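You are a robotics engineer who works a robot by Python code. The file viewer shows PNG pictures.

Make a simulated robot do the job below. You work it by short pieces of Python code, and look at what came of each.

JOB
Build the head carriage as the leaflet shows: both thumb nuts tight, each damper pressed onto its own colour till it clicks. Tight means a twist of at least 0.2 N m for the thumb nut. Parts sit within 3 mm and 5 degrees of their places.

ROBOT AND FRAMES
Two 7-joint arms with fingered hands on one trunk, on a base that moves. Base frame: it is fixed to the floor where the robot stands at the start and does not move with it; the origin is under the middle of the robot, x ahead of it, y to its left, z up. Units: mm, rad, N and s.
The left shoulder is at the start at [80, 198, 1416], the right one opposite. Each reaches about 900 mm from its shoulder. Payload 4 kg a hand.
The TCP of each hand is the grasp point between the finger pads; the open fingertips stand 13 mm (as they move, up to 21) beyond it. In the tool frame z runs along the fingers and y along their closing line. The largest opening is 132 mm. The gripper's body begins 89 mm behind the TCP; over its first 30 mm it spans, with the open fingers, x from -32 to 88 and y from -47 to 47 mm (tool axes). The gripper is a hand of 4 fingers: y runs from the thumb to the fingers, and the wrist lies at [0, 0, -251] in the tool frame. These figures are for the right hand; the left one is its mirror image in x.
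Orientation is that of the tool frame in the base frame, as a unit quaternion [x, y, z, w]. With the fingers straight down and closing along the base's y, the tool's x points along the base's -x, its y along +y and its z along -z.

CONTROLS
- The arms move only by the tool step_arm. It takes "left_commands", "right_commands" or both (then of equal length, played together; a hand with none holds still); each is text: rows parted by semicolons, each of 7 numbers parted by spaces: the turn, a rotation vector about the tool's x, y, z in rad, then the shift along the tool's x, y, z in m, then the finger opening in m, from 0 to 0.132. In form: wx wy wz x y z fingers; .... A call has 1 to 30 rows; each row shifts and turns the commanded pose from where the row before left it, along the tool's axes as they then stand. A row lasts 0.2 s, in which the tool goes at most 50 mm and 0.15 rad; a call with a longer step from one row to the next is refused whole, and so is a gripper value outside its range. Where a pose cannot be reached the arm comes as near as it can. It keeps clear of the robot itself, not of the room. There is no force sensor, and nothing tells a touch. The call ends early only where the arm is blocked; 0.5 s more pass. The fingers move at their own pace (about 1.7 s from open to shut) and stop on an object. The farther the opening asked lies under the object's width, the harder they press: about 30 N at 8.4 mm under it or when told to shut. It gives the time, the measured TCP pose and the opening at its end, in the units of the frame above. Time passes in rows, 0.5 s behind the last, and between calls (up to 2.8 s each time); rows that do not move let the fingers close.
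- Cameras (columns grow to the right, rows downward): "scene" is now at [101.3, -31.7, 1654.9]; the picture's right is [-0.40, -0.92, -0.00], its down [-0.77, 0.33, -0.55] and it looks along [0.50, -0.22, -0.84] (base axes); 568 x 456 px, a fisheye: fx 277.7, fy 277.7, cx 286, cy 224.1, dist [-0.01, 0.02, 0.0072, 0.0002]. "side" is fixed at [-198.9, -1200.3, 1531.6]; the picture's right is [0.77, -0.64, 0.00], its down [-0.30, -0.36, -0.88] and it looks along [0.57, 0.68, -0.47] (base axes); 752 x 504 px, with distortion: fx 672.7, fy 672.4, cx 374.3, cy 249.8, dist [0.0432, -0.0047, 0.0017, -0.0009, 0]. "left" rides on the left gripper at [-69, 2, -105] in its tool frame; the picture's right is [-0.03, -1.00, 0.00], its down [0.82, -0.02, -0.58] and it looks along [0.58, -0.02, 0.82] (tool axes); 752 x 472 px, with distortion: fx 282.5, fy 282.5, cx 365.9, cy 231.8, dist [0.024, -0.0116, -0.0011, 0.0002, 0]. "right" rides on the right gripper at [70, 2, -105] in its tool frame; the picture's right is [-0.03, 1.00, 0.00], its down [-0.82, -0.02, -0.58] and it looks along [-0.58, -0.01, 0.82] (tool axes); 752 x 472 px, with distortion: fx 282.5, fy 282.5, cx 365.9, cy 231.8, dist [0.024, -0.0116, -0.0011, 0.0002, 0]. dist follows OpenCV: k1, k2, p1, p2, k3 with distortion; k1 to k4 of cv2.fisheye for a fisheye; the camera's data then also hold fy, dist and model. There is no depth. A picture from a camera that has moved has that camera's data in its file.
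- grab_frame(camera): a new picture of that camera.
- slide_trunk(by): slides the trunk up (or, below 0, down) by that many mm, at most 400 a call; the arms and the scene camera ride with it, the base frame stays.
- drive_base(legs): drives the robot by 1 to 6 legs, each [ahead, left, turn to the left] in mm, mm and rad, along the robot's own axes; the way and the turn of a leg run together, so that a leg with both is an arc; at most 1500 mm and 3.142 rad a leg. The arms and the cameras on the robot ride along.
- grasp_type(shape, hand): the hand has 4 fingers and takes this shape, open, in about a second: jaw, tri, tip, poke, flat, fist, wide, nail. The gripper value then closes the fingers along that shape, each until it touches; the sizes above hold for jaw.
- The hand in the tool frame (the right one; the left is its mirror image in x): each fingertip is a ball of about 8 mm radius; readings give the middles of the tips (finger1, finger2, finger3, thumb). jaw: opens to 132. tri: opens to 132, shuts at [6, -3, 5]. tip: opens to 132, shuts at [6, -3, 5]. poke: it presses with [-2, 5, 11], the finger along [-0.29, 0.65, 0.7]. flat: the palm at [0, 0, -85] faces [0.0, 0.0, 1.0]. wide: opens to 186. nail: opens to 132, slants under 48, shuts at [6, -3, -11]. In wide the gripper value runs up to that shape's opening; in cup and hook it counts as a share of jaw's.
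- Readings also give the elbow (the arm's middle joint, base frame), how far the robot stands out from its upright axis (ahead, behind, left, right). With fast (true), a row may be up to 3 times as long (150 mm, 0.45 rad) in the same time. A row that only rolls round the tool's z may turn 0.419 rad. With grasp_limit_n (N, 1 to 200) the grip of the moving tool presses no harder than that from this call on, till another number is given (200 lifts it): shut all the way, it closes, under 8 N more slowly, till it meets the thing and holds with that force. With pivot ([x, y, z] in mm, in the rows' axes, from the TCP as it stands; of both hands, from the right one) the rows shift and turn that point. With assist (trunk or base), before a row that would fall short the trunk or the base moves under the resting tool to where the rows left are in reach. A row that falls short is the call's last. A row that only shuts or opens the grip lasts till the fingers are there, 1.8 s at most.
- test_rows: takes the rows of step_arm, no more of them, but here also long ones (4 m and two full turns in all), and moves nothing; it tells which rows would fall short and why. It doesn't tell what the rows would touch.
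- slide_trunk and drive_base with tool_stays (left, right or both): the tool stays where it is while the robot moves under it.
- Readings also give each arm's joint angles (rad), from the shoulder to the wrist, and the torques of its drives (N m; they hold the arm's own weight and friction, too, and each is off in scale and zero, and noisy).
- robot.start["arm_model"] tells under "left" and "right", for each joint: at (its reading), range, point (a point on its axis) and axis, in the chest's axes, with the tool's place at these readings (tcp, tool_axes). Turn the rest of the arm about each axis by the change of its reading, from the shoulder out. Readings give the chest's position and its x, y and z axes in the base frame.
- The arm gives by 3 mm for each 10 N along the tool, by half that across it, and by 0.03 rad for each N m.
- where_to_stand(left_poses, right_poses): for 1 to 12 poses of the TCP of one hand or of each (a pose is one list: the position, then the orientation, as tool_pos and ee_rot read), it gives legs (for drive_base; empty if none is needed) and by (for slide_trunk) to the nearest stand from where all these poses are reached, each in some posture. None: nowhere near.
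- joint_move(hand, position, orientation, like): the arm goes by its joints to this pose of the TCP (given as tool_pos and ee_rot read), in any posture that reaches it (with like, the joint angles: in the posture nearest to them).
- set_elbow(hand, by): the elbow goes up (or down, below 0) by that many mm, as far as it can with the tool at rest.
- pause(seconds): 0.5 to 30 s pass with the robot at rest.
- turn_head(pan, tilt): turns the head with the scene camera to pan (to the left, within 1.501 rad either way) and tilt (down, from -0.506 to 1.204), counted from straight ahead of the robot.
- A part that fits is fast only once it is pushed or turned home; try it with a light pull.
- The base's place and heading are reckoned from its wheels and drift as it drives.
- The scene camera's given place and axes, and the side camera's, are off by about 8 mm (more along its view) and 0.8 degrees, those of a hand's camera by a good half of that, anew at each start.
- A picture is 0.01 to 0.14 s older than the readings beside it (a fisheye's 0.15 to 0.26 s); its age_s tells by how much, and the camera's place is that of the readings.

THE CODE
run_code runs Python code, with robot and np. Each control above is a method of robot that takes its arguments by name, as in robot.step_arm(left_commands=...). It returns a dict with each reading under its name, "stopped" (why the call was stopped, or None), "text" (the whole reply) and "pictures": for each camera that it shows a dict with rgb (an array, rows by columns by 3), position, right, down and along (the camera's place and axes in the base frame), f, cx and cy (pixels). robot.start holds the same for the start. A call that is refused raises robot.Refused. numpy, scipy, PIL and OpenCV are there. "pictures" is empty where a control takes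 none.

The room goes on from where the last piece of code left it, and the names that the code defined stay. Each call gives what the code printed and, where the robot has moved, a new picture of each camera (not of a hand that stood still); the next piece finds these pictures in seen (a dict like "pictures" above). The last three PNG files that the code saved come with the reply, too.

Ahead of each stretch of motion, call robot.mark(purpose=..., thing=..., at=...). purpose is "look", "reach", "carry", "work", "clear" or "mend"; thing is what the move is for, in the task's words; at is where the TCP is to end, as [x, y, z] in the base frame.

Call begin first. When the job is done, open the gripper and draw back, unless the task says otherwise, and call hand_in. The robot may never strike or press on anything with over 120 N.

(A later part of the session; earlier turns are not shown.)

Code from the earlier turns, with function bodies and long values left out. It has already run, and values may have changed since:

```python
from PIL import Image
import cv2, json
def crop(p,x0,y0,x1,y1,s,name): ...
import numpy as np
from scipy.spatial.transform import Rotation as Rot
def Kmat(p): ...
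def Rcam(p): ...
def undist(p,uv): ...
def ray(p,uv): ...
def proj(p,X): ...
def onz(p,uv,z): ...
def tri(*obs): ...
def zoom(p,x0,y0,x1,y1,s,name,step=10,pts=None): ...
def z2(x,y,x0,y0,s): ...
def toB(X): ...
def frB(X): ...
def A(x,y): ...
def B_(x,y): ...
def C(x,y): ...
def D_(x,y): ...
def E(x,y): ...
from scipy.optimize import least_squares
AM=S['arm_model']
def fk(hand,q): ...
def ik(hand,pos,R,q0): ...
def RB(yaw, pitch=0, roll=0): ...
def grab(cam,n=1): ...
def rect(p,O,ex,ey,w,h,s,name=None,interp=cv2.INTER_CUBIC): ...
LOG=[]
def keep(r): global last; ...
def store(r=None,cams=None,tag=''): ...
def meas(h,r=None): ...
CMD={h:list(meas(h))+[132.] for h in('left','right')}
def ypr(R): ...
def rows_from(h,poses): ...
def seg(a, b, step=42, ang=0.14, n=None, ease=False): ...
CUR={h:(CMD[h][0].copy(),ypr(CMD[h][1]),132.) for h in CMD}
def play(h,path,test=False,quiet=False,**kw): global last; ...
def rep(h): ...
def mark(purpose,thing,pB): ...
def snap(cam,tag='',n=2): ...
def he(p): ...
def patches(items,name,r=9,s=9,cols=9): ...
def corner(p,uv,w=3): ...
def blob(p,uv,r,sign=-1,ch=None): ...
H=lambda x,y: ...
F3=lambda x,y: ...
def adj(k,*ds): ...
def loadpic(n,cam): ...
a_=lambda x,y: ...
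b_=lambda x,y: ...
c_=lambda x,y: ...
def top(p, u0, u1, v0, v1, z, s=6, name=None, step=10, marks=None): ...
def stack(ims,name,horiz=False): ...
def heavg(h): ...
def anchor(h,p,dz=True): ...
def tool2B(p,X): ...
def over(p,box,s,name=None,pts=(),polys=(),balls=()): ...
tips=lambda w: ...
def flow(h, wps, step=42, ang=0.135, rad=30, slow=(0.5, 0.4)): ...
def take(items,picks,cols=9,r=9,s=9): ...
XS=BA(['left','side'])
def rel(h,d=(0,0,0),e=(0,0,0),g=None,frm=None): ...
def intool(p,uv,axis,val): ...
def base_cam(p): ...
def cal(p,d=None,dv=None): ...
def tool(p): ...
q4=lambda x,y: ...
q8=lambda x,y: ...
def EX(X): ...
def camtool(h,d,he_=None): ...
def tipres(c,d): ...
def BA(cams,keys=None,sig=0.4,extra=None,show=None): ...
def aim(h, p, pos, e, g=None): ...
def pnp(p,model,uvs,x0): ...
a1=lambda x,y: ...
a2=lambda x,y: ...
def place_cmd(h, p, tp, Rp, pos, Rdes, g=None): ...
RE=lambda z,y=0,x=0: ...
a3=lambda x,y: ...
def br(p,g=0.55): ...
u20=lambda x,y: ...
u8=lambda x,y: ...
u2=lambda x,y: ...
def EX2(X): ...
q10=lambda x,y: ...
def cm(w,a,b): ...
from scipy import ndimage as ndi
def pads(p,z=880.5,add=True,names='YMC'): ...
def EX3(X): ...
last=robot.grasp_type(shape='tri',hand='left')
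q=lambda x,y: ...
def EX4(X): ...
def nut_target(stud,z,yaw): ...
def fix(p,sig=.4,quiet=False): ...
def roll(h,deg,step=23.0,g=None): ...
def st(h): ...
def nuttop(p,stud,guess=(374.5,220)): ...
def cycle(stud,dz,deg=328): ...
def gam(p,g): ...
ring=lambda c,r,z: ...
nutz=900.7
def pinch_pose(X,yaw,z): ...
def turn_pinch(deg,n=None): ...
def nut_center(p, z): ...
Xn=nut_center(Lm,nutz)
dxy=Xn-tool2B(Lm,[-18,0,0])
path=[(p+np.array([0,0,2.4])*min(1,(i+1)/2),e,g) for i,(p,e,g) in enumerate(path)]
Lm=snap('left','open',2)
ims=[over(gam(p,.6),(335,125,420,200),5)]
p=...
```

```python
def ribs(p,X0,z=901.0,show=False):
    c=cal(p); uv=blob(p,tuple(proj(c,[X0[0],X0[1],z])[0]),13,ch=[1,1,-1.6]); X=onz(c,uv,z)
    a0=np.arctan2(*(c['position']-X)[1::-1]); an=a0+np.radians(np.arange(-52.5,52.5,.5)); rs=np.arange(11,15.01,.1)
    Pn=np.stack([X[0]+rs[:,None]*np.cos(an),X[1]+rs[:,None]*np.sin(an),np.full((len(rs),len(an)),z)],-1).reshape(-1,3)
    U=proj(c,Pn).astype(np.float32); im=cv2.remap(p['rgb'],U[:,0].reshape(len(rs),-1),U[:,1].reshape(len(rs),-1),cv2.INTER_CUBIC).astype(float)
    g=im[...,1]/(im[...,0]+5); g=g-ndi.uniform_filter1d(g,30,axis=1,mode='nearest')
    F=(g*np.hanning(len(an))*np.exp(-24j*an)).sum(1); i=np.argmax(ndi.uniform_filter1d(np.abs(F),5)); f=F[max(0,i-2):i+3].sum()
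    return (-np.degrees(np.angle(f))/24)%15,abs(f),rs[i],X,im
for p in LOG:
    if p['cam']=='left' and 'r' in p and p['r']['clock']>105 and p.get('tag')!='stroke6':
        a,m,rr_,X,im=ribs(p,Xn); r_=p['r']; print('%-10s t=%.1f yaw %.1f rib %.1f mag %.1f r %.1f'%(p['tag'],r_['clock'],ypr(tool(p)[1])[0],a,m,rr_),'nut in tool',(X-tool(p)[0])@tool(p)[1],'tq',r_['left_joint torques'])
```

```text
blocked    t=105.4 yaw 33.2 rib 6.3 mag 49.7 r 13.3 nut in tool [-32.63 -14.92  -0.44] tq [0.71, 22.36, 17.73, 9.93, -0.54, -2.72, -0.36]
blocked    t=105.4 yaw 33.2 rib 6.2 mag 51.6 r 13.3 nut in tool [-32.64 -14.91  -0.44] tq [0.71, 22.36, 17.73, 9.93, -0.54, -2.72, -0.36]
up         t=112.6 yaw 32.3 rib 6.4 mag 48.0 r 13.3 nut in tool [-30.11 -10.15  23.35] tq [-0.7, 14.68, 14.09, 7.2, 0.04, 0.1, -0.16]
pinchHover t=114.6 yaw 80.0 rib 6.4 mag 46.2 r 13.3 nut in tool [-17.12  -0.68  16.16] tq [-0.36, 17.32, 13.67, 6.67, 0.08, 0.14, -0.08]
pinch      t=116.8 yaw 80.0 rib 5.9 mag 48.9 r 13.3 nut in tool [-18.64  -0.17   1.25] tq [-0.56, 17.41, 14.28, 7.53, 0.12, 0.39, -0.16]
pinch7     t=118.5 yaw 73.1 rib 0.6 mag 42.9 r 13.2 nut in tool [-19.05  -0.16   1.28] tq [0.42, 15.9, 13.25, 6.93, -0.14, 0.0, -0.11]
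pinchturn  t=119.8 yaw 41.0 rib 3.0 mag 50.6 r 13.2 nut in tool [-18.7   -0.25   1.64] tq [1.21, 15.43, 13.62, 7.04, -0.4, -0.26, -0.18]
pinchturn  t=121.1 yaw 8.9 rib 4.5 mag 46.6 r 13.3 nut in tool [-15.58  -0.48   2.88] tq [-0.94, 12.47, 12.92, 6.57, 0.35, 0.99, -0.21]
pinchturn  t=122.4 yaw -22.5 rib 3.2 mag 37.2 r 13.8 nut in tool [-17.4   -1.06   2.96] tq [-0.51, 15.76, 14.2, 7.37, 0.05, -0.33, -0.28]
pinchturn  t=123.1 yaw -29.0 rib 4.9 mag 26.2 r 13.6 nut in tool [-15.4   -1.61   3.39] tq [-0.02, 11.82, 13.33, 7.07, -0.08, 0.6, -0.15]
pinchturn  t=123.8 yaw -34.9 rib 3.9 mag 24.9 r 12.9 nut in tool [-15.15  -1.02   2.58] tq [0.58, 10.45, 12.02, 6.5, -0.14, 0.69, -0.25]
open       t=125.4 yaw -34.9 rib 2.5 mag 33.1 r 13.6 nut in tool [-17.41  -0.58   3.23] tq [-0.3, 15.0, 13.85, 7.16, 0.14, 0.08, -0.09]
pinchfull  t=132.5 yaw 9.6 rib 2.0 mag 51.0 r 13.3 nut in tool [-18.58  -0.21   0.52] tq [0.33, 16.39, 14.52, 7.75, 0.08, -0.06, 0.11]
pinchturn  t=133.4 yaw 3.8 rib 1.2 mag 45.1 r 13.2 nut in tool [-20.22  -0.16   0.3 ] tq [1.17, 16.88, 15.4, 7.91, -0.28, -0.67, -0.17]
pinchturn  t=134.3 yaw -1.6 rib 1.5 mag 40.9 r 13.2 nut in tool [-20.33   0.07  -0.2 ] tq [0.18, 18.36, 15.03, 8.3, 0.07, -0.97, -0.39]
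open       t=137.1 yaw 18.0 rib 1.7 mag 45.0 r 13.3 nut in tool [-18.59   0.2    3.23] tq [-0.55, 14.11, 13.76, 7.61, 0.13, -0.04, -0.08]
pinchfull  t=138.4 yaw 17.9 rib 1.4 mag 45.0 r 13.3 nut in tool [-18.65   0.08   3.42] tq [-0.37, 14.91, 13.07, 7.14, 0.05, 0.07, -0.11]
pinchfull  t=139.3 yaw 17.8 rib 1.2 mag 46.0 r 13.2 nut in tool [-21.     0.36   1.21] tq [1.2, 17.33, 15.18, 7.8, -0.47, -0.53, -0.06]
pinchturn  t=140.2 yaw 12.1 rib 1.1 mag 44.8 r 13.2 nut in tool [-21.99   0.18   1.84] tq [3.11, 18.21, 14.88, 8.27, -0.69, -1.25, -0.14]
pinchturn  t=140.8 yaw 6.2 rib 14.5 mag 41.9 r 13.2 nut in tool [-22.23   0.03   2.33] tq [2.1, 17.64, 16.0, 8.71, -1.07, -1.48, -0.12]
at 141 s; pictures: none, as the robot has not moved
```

```python
def jac(h,q,pt_tool):
    m=AM[h]; Tm=np.eye(4); A_=[];Pp=[]
    for i in range(7):
        a=np.array(m['axis'][i]); a/=np.linalg.norm(a); p=np.array(m['point'][i]); A_.append(Tm[:3,:3]@a); Pp.append(Tm[:3,:3]@p+Tm[:3,3])
        R=Rot.from_rotvec(a*(q[i]-m['at'][i])).as_matrix(); M=np.eye(4); M[:3,:3]=R; M[:3,3]=p-R@p; Tm=Tm@M
    t,R,_=fk(h,q); X=t+R@np.array(pt_tool,float)
    return np.array([np.r_[np.cross(a,(X-p)/1000),a] for a,p in zip(A_,Pp)]),R
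SG=np.array([.6,.8,.6,.35,.1,.15,.04])
def wrench(h,r_,base,pt):
    # force and twist that the hand puts on the thing (chest axes)
    J,R=jac(h,r_[h+'_joint angles'],pt); d=np.array(r_[h+'_joint torques'])-base
    A_=np.vstack([J/SG[:,None],np.diag([0,0,0,1/.08,1/.08,0])]); b=np.r_[d/SG,np.zeros(6)]
    w=np.linalg.lstsq(A_,b,rcond=None)[0]; return w,np.sqrt(np.diag(np.linalg.inv(A_.T@A_))),R
byt={p['r']['clock']:p['r'] for p in LOG if p['cam']=='left' and 'r' in p}
base=np.mean([byt[t]['left_joint torques'] for t in(125.4,137.1,138.4)],0); base[4:]=[.1,.06,-.09]; print(base)
for t in(116.8,118.5,119.8,121.1,122.4,123.1,123.8,132.5,133.4,134.3,139.3,140.2,140.8):
    w,s_,R=wrench('left',byt[t],base,(-19,0,4)); print(t,'F tool',w[:3]@R,'cw twist %.2f +- %.2f'%(-w[5],s_[5]))
```

```text
[-0.41 14.67 13.56  7.3   0.1   0.06 -0.09]
116.8 F tool [-0.34  1.56 -3.57] cw twist 0.10 +- 0.05
118.5 F tool [-1.06 -0.07  0.05] cw twist 0.01 +- 0.05
119.8 F tool [-2.15  0.69 -0.04] cw twist 0.10 +- 0.05
121.1 F tool [ 4.83  3.07 -2.09] cw twist 0.18 +- 0.05
122.4 F tool [-1.77  0.01  0.38] cw twist 0.19 +- 0.04
123.1 F tool [ 5.    1.13 -2.4 ] cw twist 0.08 +- 0.04
123.8 F tool [ 6.34  1.01 -1.01] cw twist 0.18 +- 0.04
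132.5 F tool [-1.2  -1.12 -0.76] cw twist -0.22 +- 0.05
133.4 F tool [-3.37 -0.33 -0.83] cw twist 0.07 +- 0.05
134.3 F tool [-5.04 -2.52  0.42] cw twist 0.25 +- 0.04
139.3 F tool [-2.98 -0.09 -1.5 ] cw twist -0.04 +- 0.05
140.2 F tool [-6.31 -1.12  0.32] cw twist 0.02 +- 0.05
140.8 F tool [-6.85  0.55 -1.21] cw twist 0.04 +- 0.05
at 141 s; pictures: none, as the robot has not moved
```

```python
def report():
    st('left'); p=snap('left','pinchturn',3); a,m,rr_,X,im=ribs(p,Xn); w,s_,R=wrench('left',last,base,(-19,0,4))
    print('   yaw %.1f rib %.1f (mag %.0f)'%(ypr(tool(p)[1])[0],a,m),'nut in tool',(X-tool(p)[0])@tool(p)[1],'F',w[:3]@R,'cw twist %.2f'%-w[5]); return p
def shifted(path,dt):
    n=len(path); d=RB(*path[0][1])@np.array(dt,float); return [(p+d*min(1,(i+1)/2),e,g) for i,(p,e,g) in enumerate(path)]
r=play('left',shifted(turn_pinch(-24,3),(-1.8,0,0)),quiet=True); p=report()
over(gam(p,.6),(280,110,470,280),4,'a.png')
```

```text
t 141.7 pos [ 623.69 -179.38  903.7 ] dz -0.7 yawerr 0.28 j7 -2.094 tq [1.34, 17.08, 15.22, 8.13, -0.43, -0.8, -0.2] w 13.9 
   tips [[-17.6, 16.8, 3.7], [18.5, 3.5, 3.7], [17.6, -5.4, 3.0], [-19.6, -15.7, 4.4]]
   yaw -17.7 rib 14.6 (mag 40) nut in tool [-18.74  -0.08   2.54] F [-3.45  1.57 -1.08] cw twist 0.14
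at 142 s; pictures: scene, left, side, a.png
```

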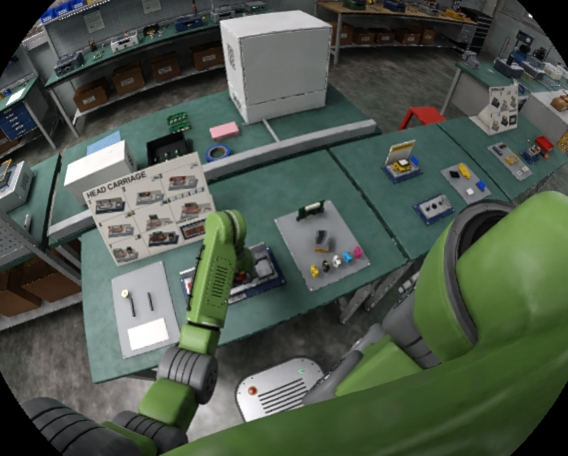

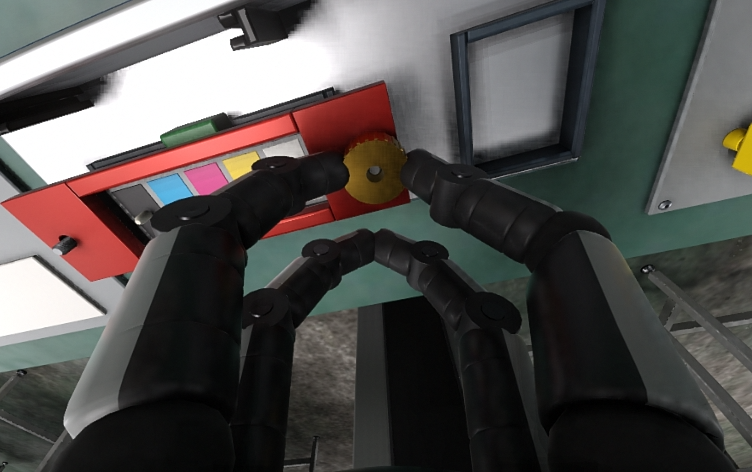

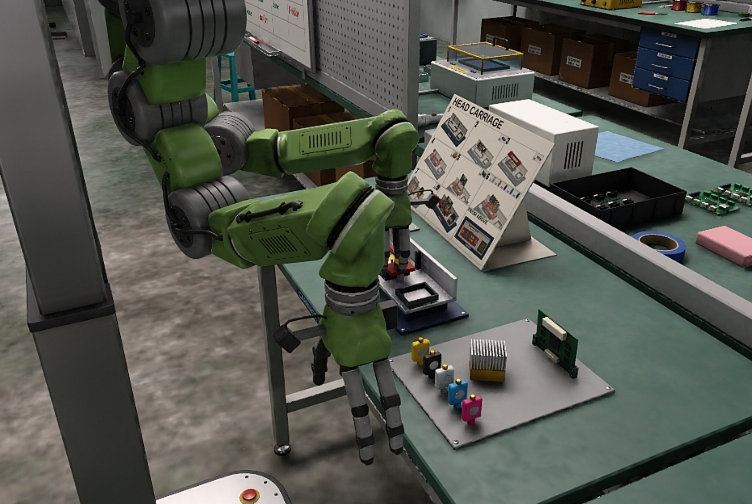

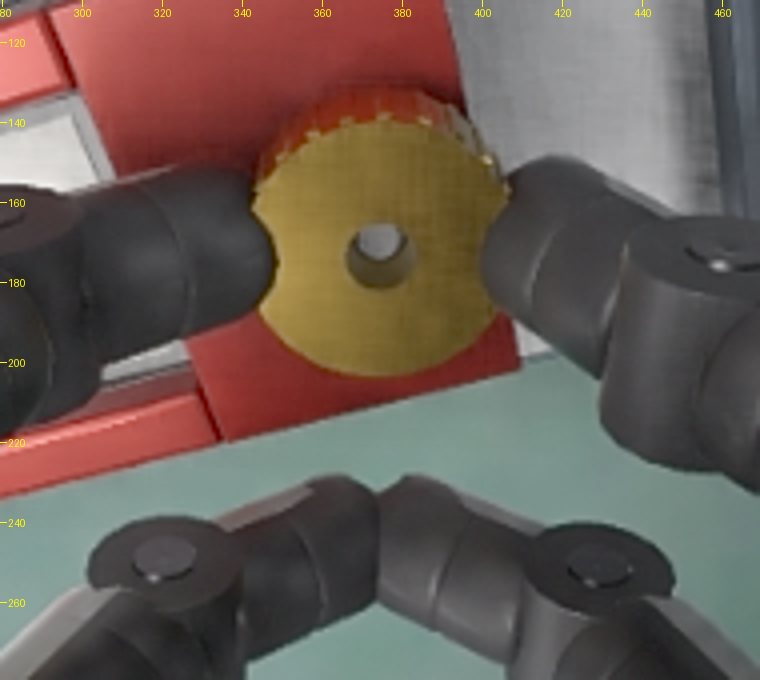

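```python
for i in range(2):
    last=robot.pause(seconds=0.5); p=report()
```

```text
t 142.2 pos [ 623.78 -179.35  903.7 ] dz -0.7 yawerr 0.28 j7 -2.094 tq [1.06, 16.64, 15.14, 8.36, -0.46, -1.0, -0.26] w 13.9 
   tips [[-17.6, 16.8, 3.7], [18.5, 3.5, 3.7], [17.6, -5.4, 3.0], [-19.6, -15.7, 4.4]]
   yaw -17.7 rib 14.8 (mag 39) nut in tool [-18.56  -0.34   2.53] F [-4.2   1.5  -0.59] cw twist 0.20
t 142.7 pos [ 623.78 -179.35  903.7 ] dz -0.7 yawerr 0.28 j7 -2.094 tq [1.39, 16.67, 15.24, 7.99, -0.41, -0.96, -0.29] w 13.9 
   tips [[-17.6, 16.8, 3.7], [18.5, 3.5, 3.7], [17.6, -5.4, 3.0], [-19.6, -15.7, 4.4]]
   yaw -17.7 rib 0.7 (mag 36) nut in tool [-18.5   -0.58   2.53] F [-4.11  1.45 -0.18] cw twist 0.22
at 143 s; pictures: scene, side
```

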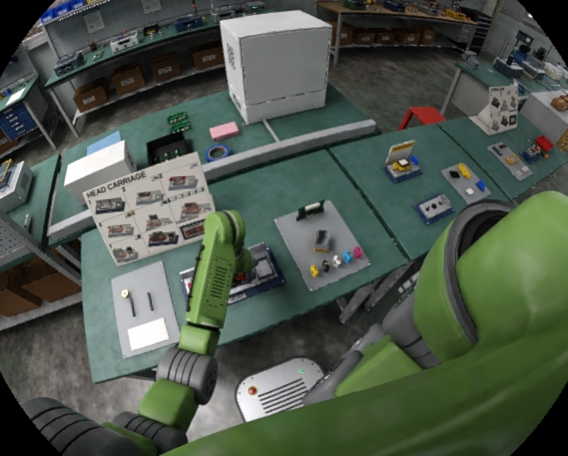

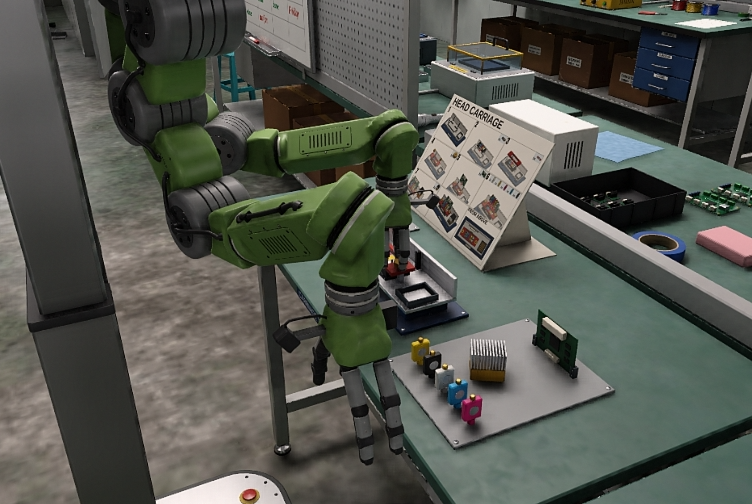

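```python
mark('work','thumb nut',pinch_pose(Xn,20,912))
r=play('left',[rel('left',g=36.)],quiet=True)
c=CUR['left']; piv=c[0]+RB(*c[1])@np.array([-18.,0,0]); print(piv)
up=rel('left',(0,0,14),g=36.)
path=seg(c,up,n=2)
for k in range(1,6):
    e=c[1]+[38*k/5,0,0]; path.append((piv+[0,0,14]-RB(*e)@np.array([-18.,0,0]),e,7.))
r=play('left',path,quiet=True); st('left')
p=snap('left','topHover',3); a,m,rr_,X,im=ribs(p,Xn); print(a,X,'nut in tool',(X-tool(p)[0])@tool(p)[1],tool(p)[0])
over(gam(p,.6),(280,110,470,280),4,'a.png',pts=[X])
```

```text
[ 641.16 -187.84  904.34]
t 146.1 pos [ 626.76 -192.43  918.7 ] dz 0.4 yawerr -0.05 j7 -1.47 tq [0.19, 14.95, 13.74, 6.89, 0.06, 0.17, -0.17] w 6.6 
   tips [[-18.1, 9.0, 5.5], [18.7, 9.8, 3.9], [18.3, -10.0, 5.1], [-19.9, -10.9, 5.4]]
13.591594168531618 [ 637.96 -185.66  901.  ] nut in tool [-12.91   2.21  17.23] [ 626.63 -192.23  918.22]
at 146 s; pictures: scene, left, side, a.png
```

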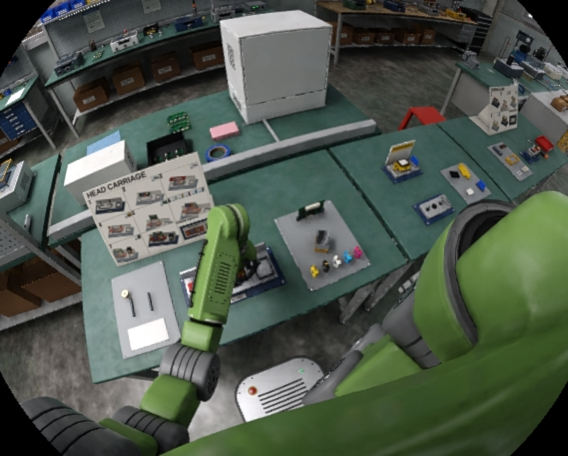

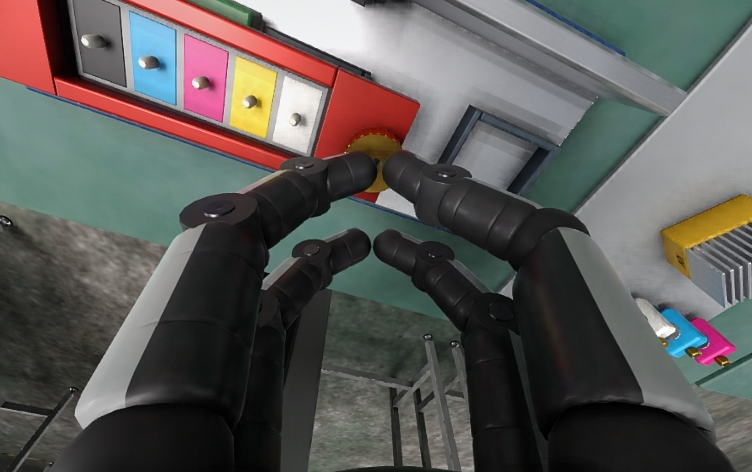

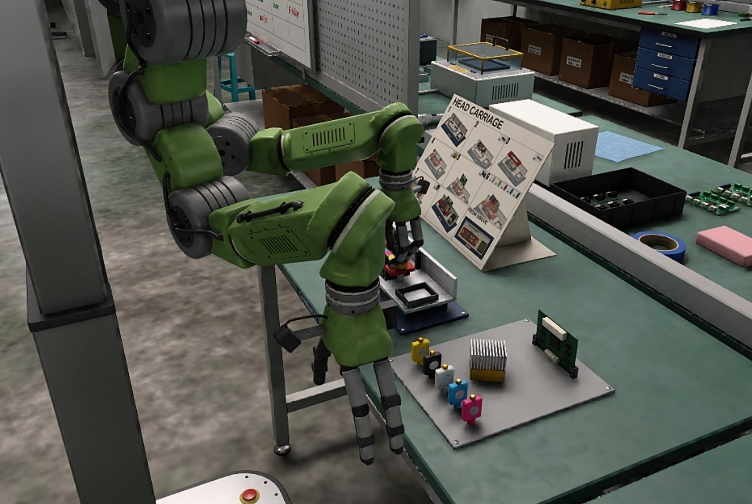

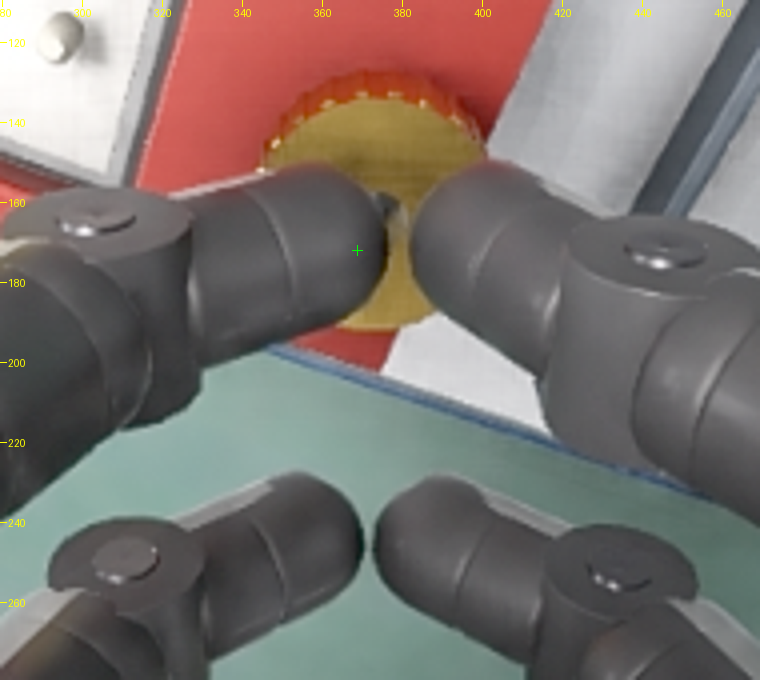

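```python
def nut_arc(p,X0,z=901.0):
    c=cal(p); X=np.array([X0[0],X0[1],z],float)
    for it in range(3):
        a0=np.arctan2(*(c['position']-X)[1::-1]); an=a0+np.radians(np.arange(-52,52,2.)); rs=np.arange(9,17,.1)
        Pn=np.stack([X[0]+rs[:,None]*np.cos(an),X[1]+rs[:,None]*np.sin(an),np.full((len(rs),len(an)),z)],-1).reshape(-1,3)
        U=proj(c,Pn).astype(np.float32); im=cv2.remap(p['rgb'],U[:,0].reshape(len(rs),-1),U[:,1].reshape(len(rs),-1),cv2.INTER_CUBIC).astype(float)
        g=ndi.gaussian_filter1d(im[...,1]/(im[...,0]+5),2,axis=0,order=1); re=rs[np.argmin(g,0)]; ok=g.min(0)<np.percentile(g.min(0),75)
        pts=np.stack([X[0]+re*np.cos(an),X[1]+re*np.sin(an)],1)[ok]
        X[:2]=least_squares(lambda x:np.linalg.norm(pts-x,axis=1)-13.1,X[:2],loss='soft_l1',f_scale=.2).x
    return X
def ribs2(p,X0,z=901.0):
    c=cal(p); X=nut_arc(p,X0,z)
    a0=np.arctan2(*(c['position']-X)[1::-1]); an=a0+np.radians(np.arange(-52.5,52.5,.5)); rs=np.arange(12.9,13.7,.1)
    Pn=np.stack([X[0]+rs[:,None]*np.cos(an),X[1]+rs[:,None]*np.sin(an),np.full((len(rs),len(an)),z)],-1).reshape(-1,3)
    U=proj(c,Pn).astype(np.float32); im=cv2.remap(p['rgb'],U[:,0].reshape(len(rs),-1),U[:,1].reshape(len(rs),-1),cv2.INTER_CUBIC).astype(float)
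    g=im[...,1]/(im[...,0]+5); g=g-ndi.uniform_filter1d(g,30,axis=1,mode='nearest'); f=(g*np.hanning(len(an))*np.exp(-24j*an)).sum()
    return (-np.degrees(np.angle(f))/24)%15,abs(f),X
def report(z=901.0):
    st('left'); p=snap('left','pinchturn',3); a,m,X=ribs2(p,Xn,z); w,s_,R=wrench('left',last,base,(-18,0,12))
    print('   yaw %.1f rib %.1f (mag %.0f)'%(ypr(tool(p)[1])[0],a,m),'nut',X,'in tool',(X-tool(p)[0])@tool(p)[1],'F',w[:3]@R,'cw twist %.2f'%-w[5]); return p
a,m,X=ribs2(p,Xn); print(a,m,X,(X-tool(p)[0])@tool(p)[1])
d=X-tool2B(p,[-18.6,-1,0]); d[2]=0
r=play('left',[rel('left',d,g=11.5)]*2+seg(rel('left',d),rel('left',d+[0,0,-11],g=11.5),n=3),quiet=True); p1=report()
stack([over(gam(p1,.6),(280,110,470,280),4)],'a.png',True)
```

```text
0.1973977848340941 59.07017401608843 [ 642.   -186.51  901.  ] [-16.41   0.03  17.21]
t 147.6 pos [ 622.69 -193.1   914.1 ] dz 6.8 yawerr -0.16 j7 -1.447 tq [-1.53, 7.82, 7.01, 3.1, 0.32, -0.1, -0.07] w 13.0 
   tips [[-17.7, 14.3, 5.4], [18.1, 13.1, 5.3], [18.5, -12.2, 5.5], [-19.0, -12.5, 4.4]]
   yaw 19.9 rib 13.4 (mag 63) nut [ 640.15 -186.75  901.  ] in tool [-18.66   0.13  13.7 ] F [-1.23 -2.09 16.15] cw twist -0.05
at 148 s; pictures: scene, left, side, a.png
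```

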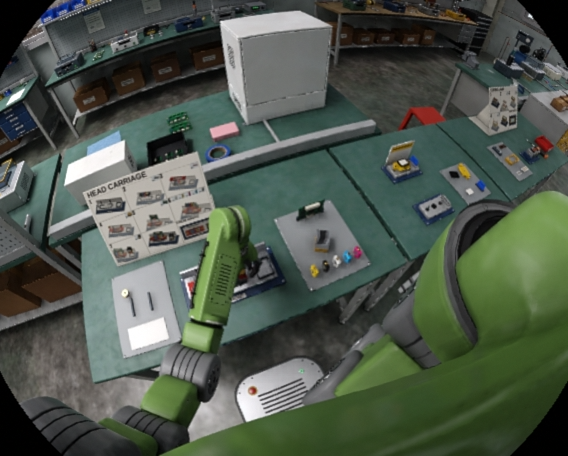

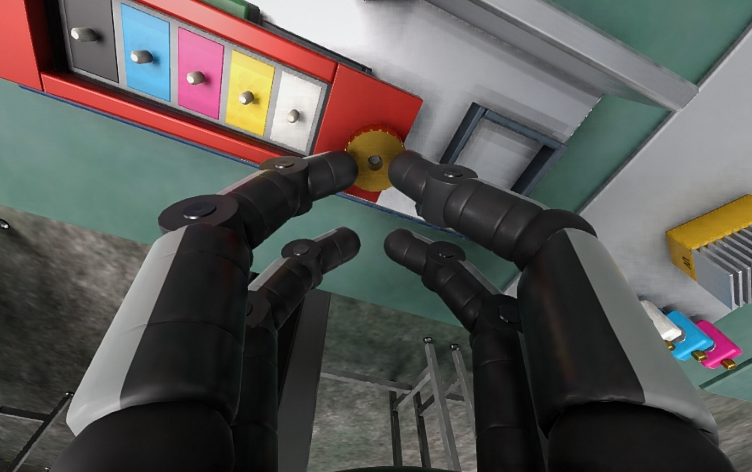

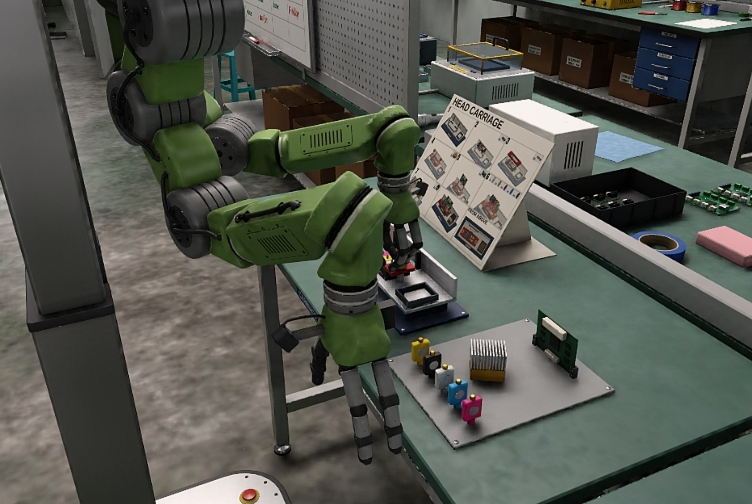

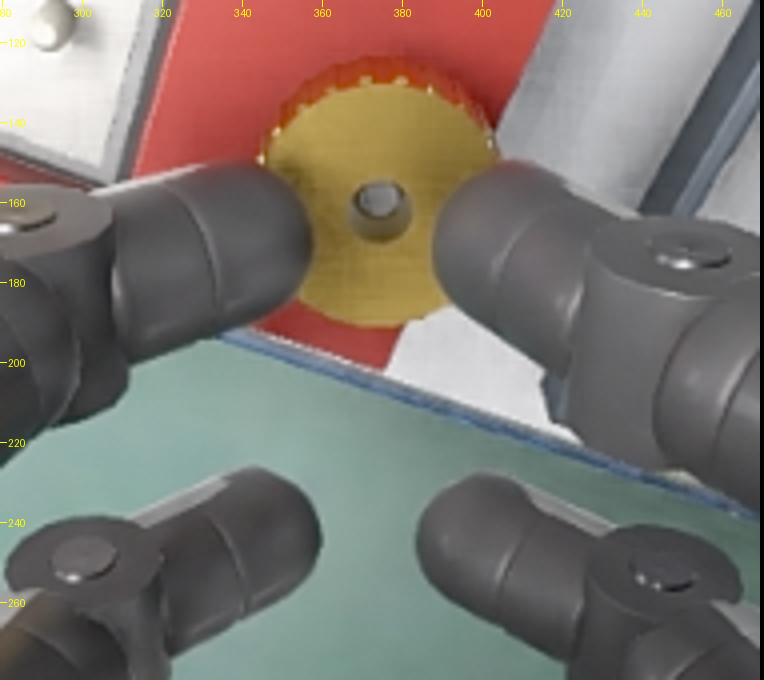

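```python
r=play('left',seg(CUR['left'],rel('left',(0,0,-12)),n=3),quiet=True); p1=report()
tp_=np.array(last['left_fingertips'])
if not r['stopped'] and abs(tp_[0,1])<17 and abs(tp_[3,1])<17:
    r=play('left',turn_pinch(-10,2),quiet=True); p2=report()
stack([over(gam(q_,.6),(290,110,460,250),4) for q_ in (p1,p2)],'a.png',True)
```

```text
t 148.7 pos [ 624.18 -193.63  913.7 ] dz 18.4 yawerr 0.18 j7 -1.421 tq [-1.2, -1.81, -2.56, -3.36, 0.69, -0.47, -0.24] w 12.0 
   tips [[-18.1, 16.2, 3.5], [18.1, 13.1, 5.3], [18.5, -12.2, 5.5], [-18.0, -12.1, 4.2]]
   yaw 20.3 rib 13.2 (mag 60) nut [ 641.41 -186.6   901.  ] in tool [-18.36   1.08  13.73] F [-3.44 -4.93 40.43] cw twist 0.07
t 149.6 pos [ 619.82 -189.31  914.2 ] dz 18.9 yawerr 0.89 j7 -1.581 tq [-1.27, 0.58, -1.4, -3.46, 0.8, -1.19, -0.52] w 11.2 
   tips [[-17.9, 14.1, 4.5], [18.1, 13.1, 5.3], [18.5, -12.2, 5.5], [-19.8, -13.0, 5.3]]
   yaw 10.9 rib 12.2 (mag 56) nut [ 640.58 -186.93  901.  ] in tool [-19.84  -0.28  13.83] F [-7.17 -7.73 42.43] cw twist 0.30
at 150 s; pictures: scene, left, side, a.png
```

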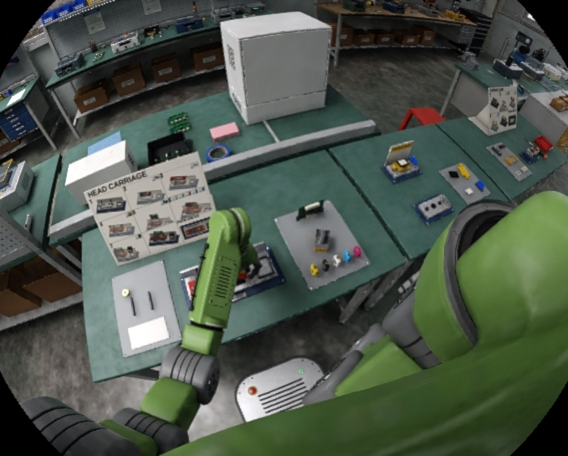

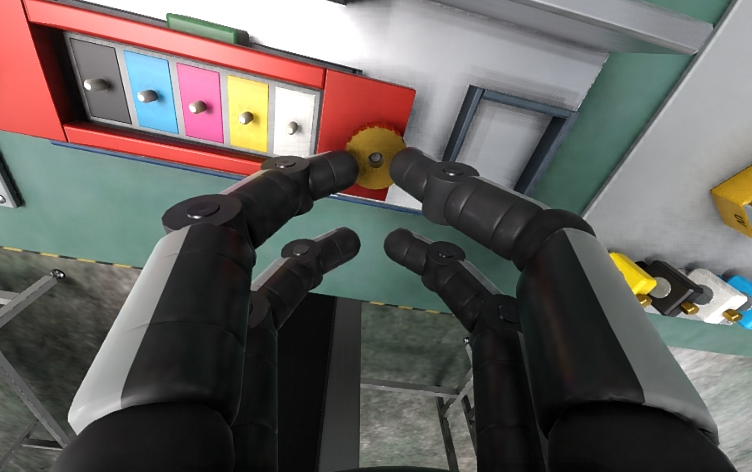

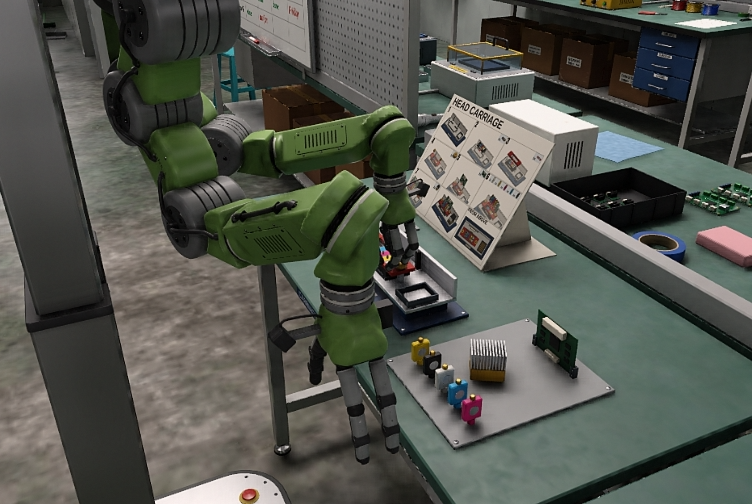

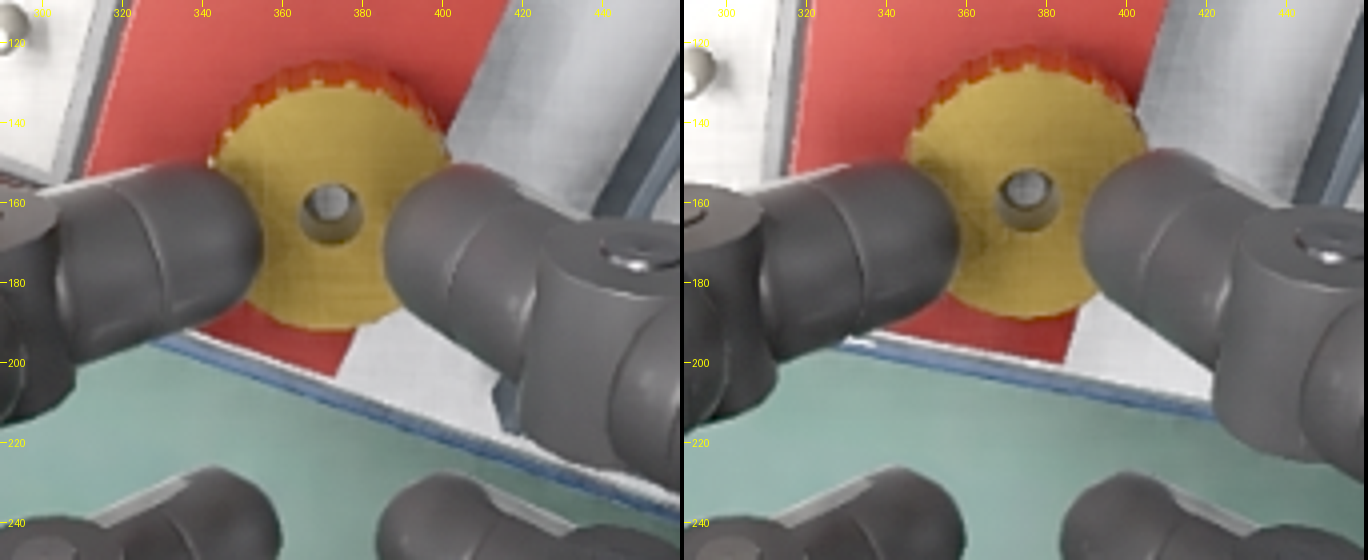

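```python
r=play('left',turn_pinch(-10,2),quiet=True); p3=report()
stack([over(gam(q_,.6),(290,110,460,250),4) for q_ in (p2,p3)],'a.png',True)
```

```text
t 150.5 pos [ 618.78 -183.89  911.4 ] dz 16.0 yawerr 1.12 j7 -1.759 tq [-1.86, 6.38, 0.71, -1.59, 0.96, -2.16, -0.42] w 13.4 
   tips [[-17.8, 12.1, 3.2], [18.1, 13.1, 5.3], [18.5, -12.2, 5.5], [-17.4, -20.7, 6.3]]
   yaw 1.1 rib 12.8 (mag 60) nut [ 641.57 -186.48  901.  ] in tool [-22.14  -2.71  11.54] F [-14.28 -11.96  41.88] cw twist 0.12
at 150 s; pictures: scene, left, side, a.png
```

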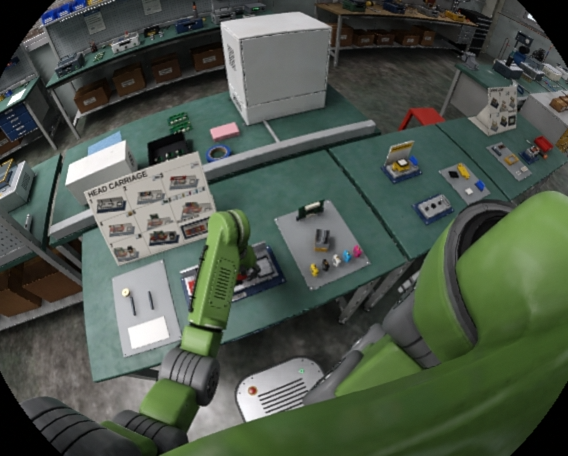

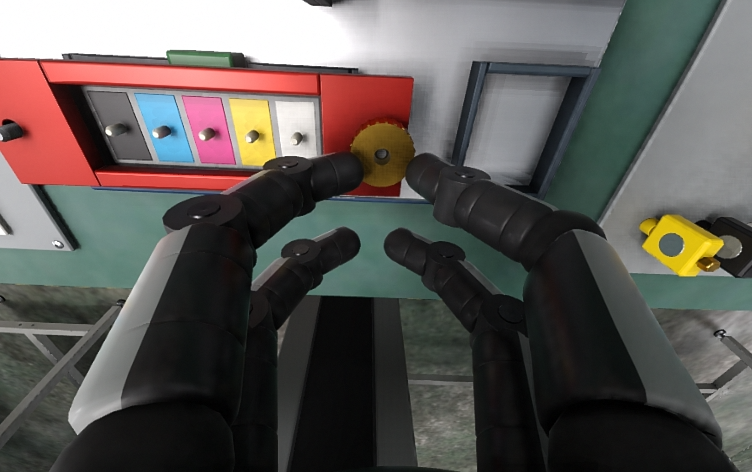

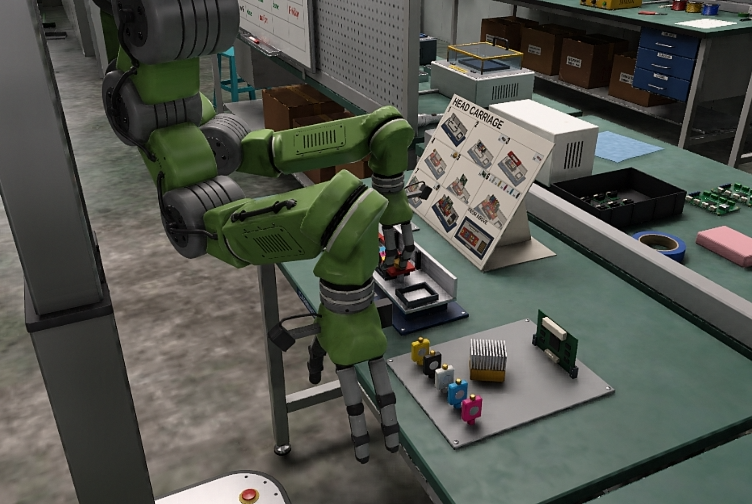

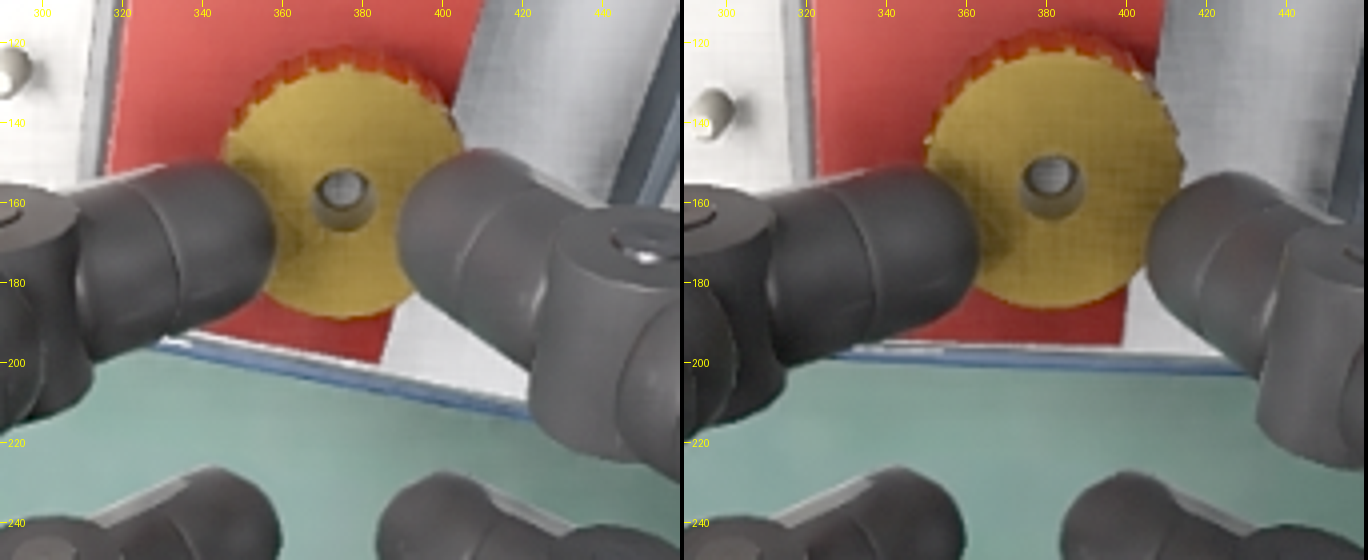

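```python
import inspect
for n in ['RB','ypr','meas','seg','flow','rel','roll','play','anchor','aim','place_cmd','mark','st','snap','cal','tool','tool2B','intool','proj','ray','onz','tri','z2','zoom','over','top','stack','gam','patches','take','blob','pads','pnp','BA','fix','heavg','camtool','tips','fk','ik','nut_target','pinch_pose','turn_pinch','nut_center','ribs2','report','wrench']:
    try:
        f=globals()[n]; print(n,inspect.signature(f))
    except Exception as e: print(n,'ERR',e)
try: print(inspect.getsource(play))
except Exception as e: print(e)
print(CUR); print(CMD)
print(XS)
```

```text
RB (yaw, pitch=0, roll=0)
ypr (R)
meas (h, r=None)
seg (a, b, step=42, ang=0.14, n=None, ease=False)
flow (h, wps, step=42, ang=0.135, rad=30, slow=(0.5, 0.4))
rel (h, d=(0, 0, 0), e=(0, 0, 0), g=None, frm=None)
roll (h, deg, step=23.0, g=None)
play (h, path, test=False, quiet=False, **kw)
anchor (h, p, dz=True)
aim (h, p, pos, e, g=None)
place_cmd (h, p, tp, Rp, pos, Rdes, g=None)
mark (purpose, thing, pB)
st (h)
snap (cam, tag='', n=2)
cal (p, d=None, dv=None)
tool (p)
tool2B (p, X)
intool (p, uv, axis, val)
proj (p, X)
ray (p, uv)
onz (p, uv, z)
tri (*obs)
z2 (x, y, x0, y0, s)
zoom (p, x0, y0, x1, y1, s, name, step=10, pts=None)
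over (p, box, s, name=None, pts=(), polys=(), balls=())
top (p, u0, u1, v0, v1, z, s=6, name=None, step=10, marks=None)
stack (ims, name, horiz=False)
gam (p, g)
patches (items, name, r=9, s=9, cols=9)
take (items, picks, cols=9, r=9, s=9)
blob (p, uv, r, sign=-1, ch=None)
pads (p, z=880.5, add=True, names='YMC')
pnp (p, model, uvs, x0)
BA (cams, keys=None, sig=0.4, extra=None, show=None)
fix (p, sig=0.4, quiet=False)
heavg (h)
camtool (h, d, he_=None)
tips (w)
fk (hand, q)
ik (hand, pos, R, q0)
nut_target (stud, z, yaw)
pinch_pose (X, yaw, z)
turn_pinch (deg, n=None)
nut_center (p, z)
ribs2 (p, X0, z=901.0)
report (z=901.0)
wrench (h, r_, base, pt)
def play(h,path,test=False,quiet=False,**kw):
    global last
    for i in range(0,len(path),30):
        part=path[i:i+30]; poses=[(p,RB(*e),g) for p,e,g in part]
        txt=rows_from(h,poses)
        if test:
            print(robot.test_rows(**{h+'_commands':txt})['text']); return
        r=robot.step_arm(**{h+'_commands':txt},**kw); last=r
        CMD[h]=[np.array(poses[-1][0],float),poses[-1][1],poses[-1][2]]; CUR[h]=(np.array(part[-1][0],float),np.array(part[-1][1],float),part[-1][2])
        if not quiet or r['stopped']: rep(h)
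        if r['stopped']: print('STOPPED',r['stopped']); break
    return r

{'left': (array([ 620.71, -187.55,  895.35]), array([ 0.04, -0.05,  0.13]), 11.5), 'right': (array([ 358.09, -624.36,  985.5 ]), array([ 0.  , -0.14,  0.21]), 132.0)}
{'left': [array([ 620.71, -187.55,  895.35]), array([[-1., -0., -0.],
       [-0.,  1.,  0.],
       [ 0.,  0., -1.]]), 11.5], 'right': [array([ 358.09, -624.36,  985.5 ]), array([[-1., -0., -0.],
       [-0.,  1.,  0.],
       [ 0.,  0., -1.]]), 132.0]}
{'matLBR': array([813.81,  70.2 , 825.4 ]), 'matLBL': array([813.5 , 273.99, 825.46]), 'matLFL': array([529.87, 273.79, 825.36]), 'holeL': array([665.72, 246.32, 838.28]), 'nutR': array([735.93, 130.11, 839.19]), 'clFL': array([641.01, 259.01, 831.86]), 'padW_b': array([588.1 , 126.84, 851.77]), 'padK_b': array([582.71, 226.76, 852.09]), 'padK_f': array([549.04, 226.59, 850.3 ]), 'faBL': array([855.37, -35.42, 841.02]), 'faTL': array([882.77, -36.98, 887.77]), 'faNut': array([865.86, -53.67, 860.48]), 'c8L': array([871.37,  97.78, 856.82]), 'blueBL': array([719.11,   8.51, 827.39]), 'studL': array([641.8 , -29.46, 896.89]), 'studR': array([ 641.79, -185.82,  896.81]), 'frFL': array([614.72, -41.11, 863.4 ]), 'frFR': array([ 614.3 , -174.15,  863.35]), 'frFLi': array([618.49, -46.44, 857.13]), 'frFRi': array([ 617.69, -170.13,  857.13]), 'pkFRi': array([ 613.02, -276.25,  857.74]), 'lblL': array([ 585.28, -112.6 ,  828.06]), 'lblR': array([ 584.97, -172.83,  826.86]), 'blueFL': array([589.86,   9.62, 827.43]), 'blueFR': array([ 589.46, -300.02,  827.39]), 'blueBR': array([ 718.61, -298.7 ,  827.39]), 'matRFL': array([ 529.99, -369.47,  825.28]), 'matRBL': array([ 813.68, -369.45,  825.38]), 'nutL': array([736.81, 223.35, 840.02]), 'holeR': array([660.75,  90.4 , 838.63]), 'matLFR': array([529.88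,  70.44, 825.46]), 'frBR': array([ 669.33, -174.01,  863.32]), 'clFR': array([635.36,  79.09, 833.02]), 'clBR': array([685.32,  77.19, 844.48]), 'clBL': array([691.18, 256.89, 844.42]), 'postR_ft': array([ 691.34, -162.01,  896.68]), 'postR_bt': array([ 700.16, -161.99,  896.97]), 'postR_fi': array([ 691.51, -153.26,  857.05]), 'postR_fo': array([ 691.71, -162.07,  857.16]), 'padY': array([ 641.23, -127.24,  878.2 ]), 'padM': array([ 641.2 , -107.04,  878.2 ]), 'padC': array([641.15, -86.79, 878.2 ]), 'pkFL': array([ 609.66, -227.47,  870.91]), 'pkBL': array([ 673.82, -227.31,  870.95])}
at 150 s; pictures: none, as the robot has not moved
```

```python
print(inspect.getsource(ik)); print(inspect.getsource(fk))
q=np.array(last['left_joint angles']); print(q, [j['range'] for j in robot.start['arm_model']['left']['joints']] if 'joints' in robot.start['arm_model']['left'] else robot.start['arm_model']['left'].keys())
sc=snap('scene','pre-leftnut',2)
Image.fromarray(sc['rgb']).resize((1136,912),Image.BICUBIC).save('sc.png')
for p in LOG:
    if p['cam']=='left': print(p['id'],p['tag'],np.round(tool(p)[0]),np.round(ypr(tool(p)[1])),np.round(p['r']['left_joint angles'],2) if 'r' in p else '')
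```

```text
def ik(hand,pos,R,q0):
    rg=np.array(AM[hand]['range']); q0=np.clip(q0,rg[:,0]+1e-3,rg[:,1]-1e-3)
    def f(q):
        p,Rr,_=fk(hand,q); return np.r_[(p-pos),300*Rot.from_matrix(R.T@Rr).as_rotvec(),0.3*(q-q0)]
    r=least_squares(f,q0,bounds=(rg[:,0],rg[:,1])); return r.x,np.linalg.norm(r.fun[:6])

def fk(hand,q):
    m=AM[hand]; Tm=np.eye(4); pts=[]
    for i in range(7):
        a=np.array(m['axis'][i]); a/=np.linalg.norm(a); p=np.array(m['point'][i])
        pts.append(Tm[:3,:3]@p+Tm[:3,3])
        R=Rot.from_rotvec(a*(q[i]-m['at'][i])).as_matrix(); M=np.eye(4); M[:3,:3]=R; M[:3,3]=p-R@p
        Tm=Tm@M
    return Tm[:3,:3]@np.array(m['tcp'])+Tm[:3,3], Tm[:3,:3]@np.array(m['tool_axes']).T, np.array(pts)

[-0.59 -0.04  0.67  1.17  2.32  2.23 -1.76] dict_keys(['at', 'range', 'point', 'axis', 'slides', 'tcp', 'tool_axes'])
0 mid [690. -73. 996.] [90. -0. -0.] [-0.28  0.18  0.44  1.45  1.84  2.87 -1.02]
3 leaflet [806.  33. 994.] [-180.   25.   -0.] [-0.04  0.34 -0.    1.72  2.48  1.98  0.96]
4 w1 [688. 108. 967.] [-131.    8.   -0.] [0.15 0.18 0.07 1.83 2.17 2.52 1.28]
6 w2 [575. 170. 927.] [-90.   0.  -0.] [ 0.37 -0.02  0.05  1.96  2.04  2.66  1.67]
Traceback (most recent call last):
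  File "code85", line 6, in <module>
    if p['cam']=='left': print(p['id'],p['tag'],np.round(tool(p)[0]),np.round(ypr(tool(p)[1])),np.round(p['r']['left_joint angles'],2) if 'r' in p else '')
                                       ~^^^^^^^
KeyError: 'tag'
at 150 s; pictures: sc.png
```

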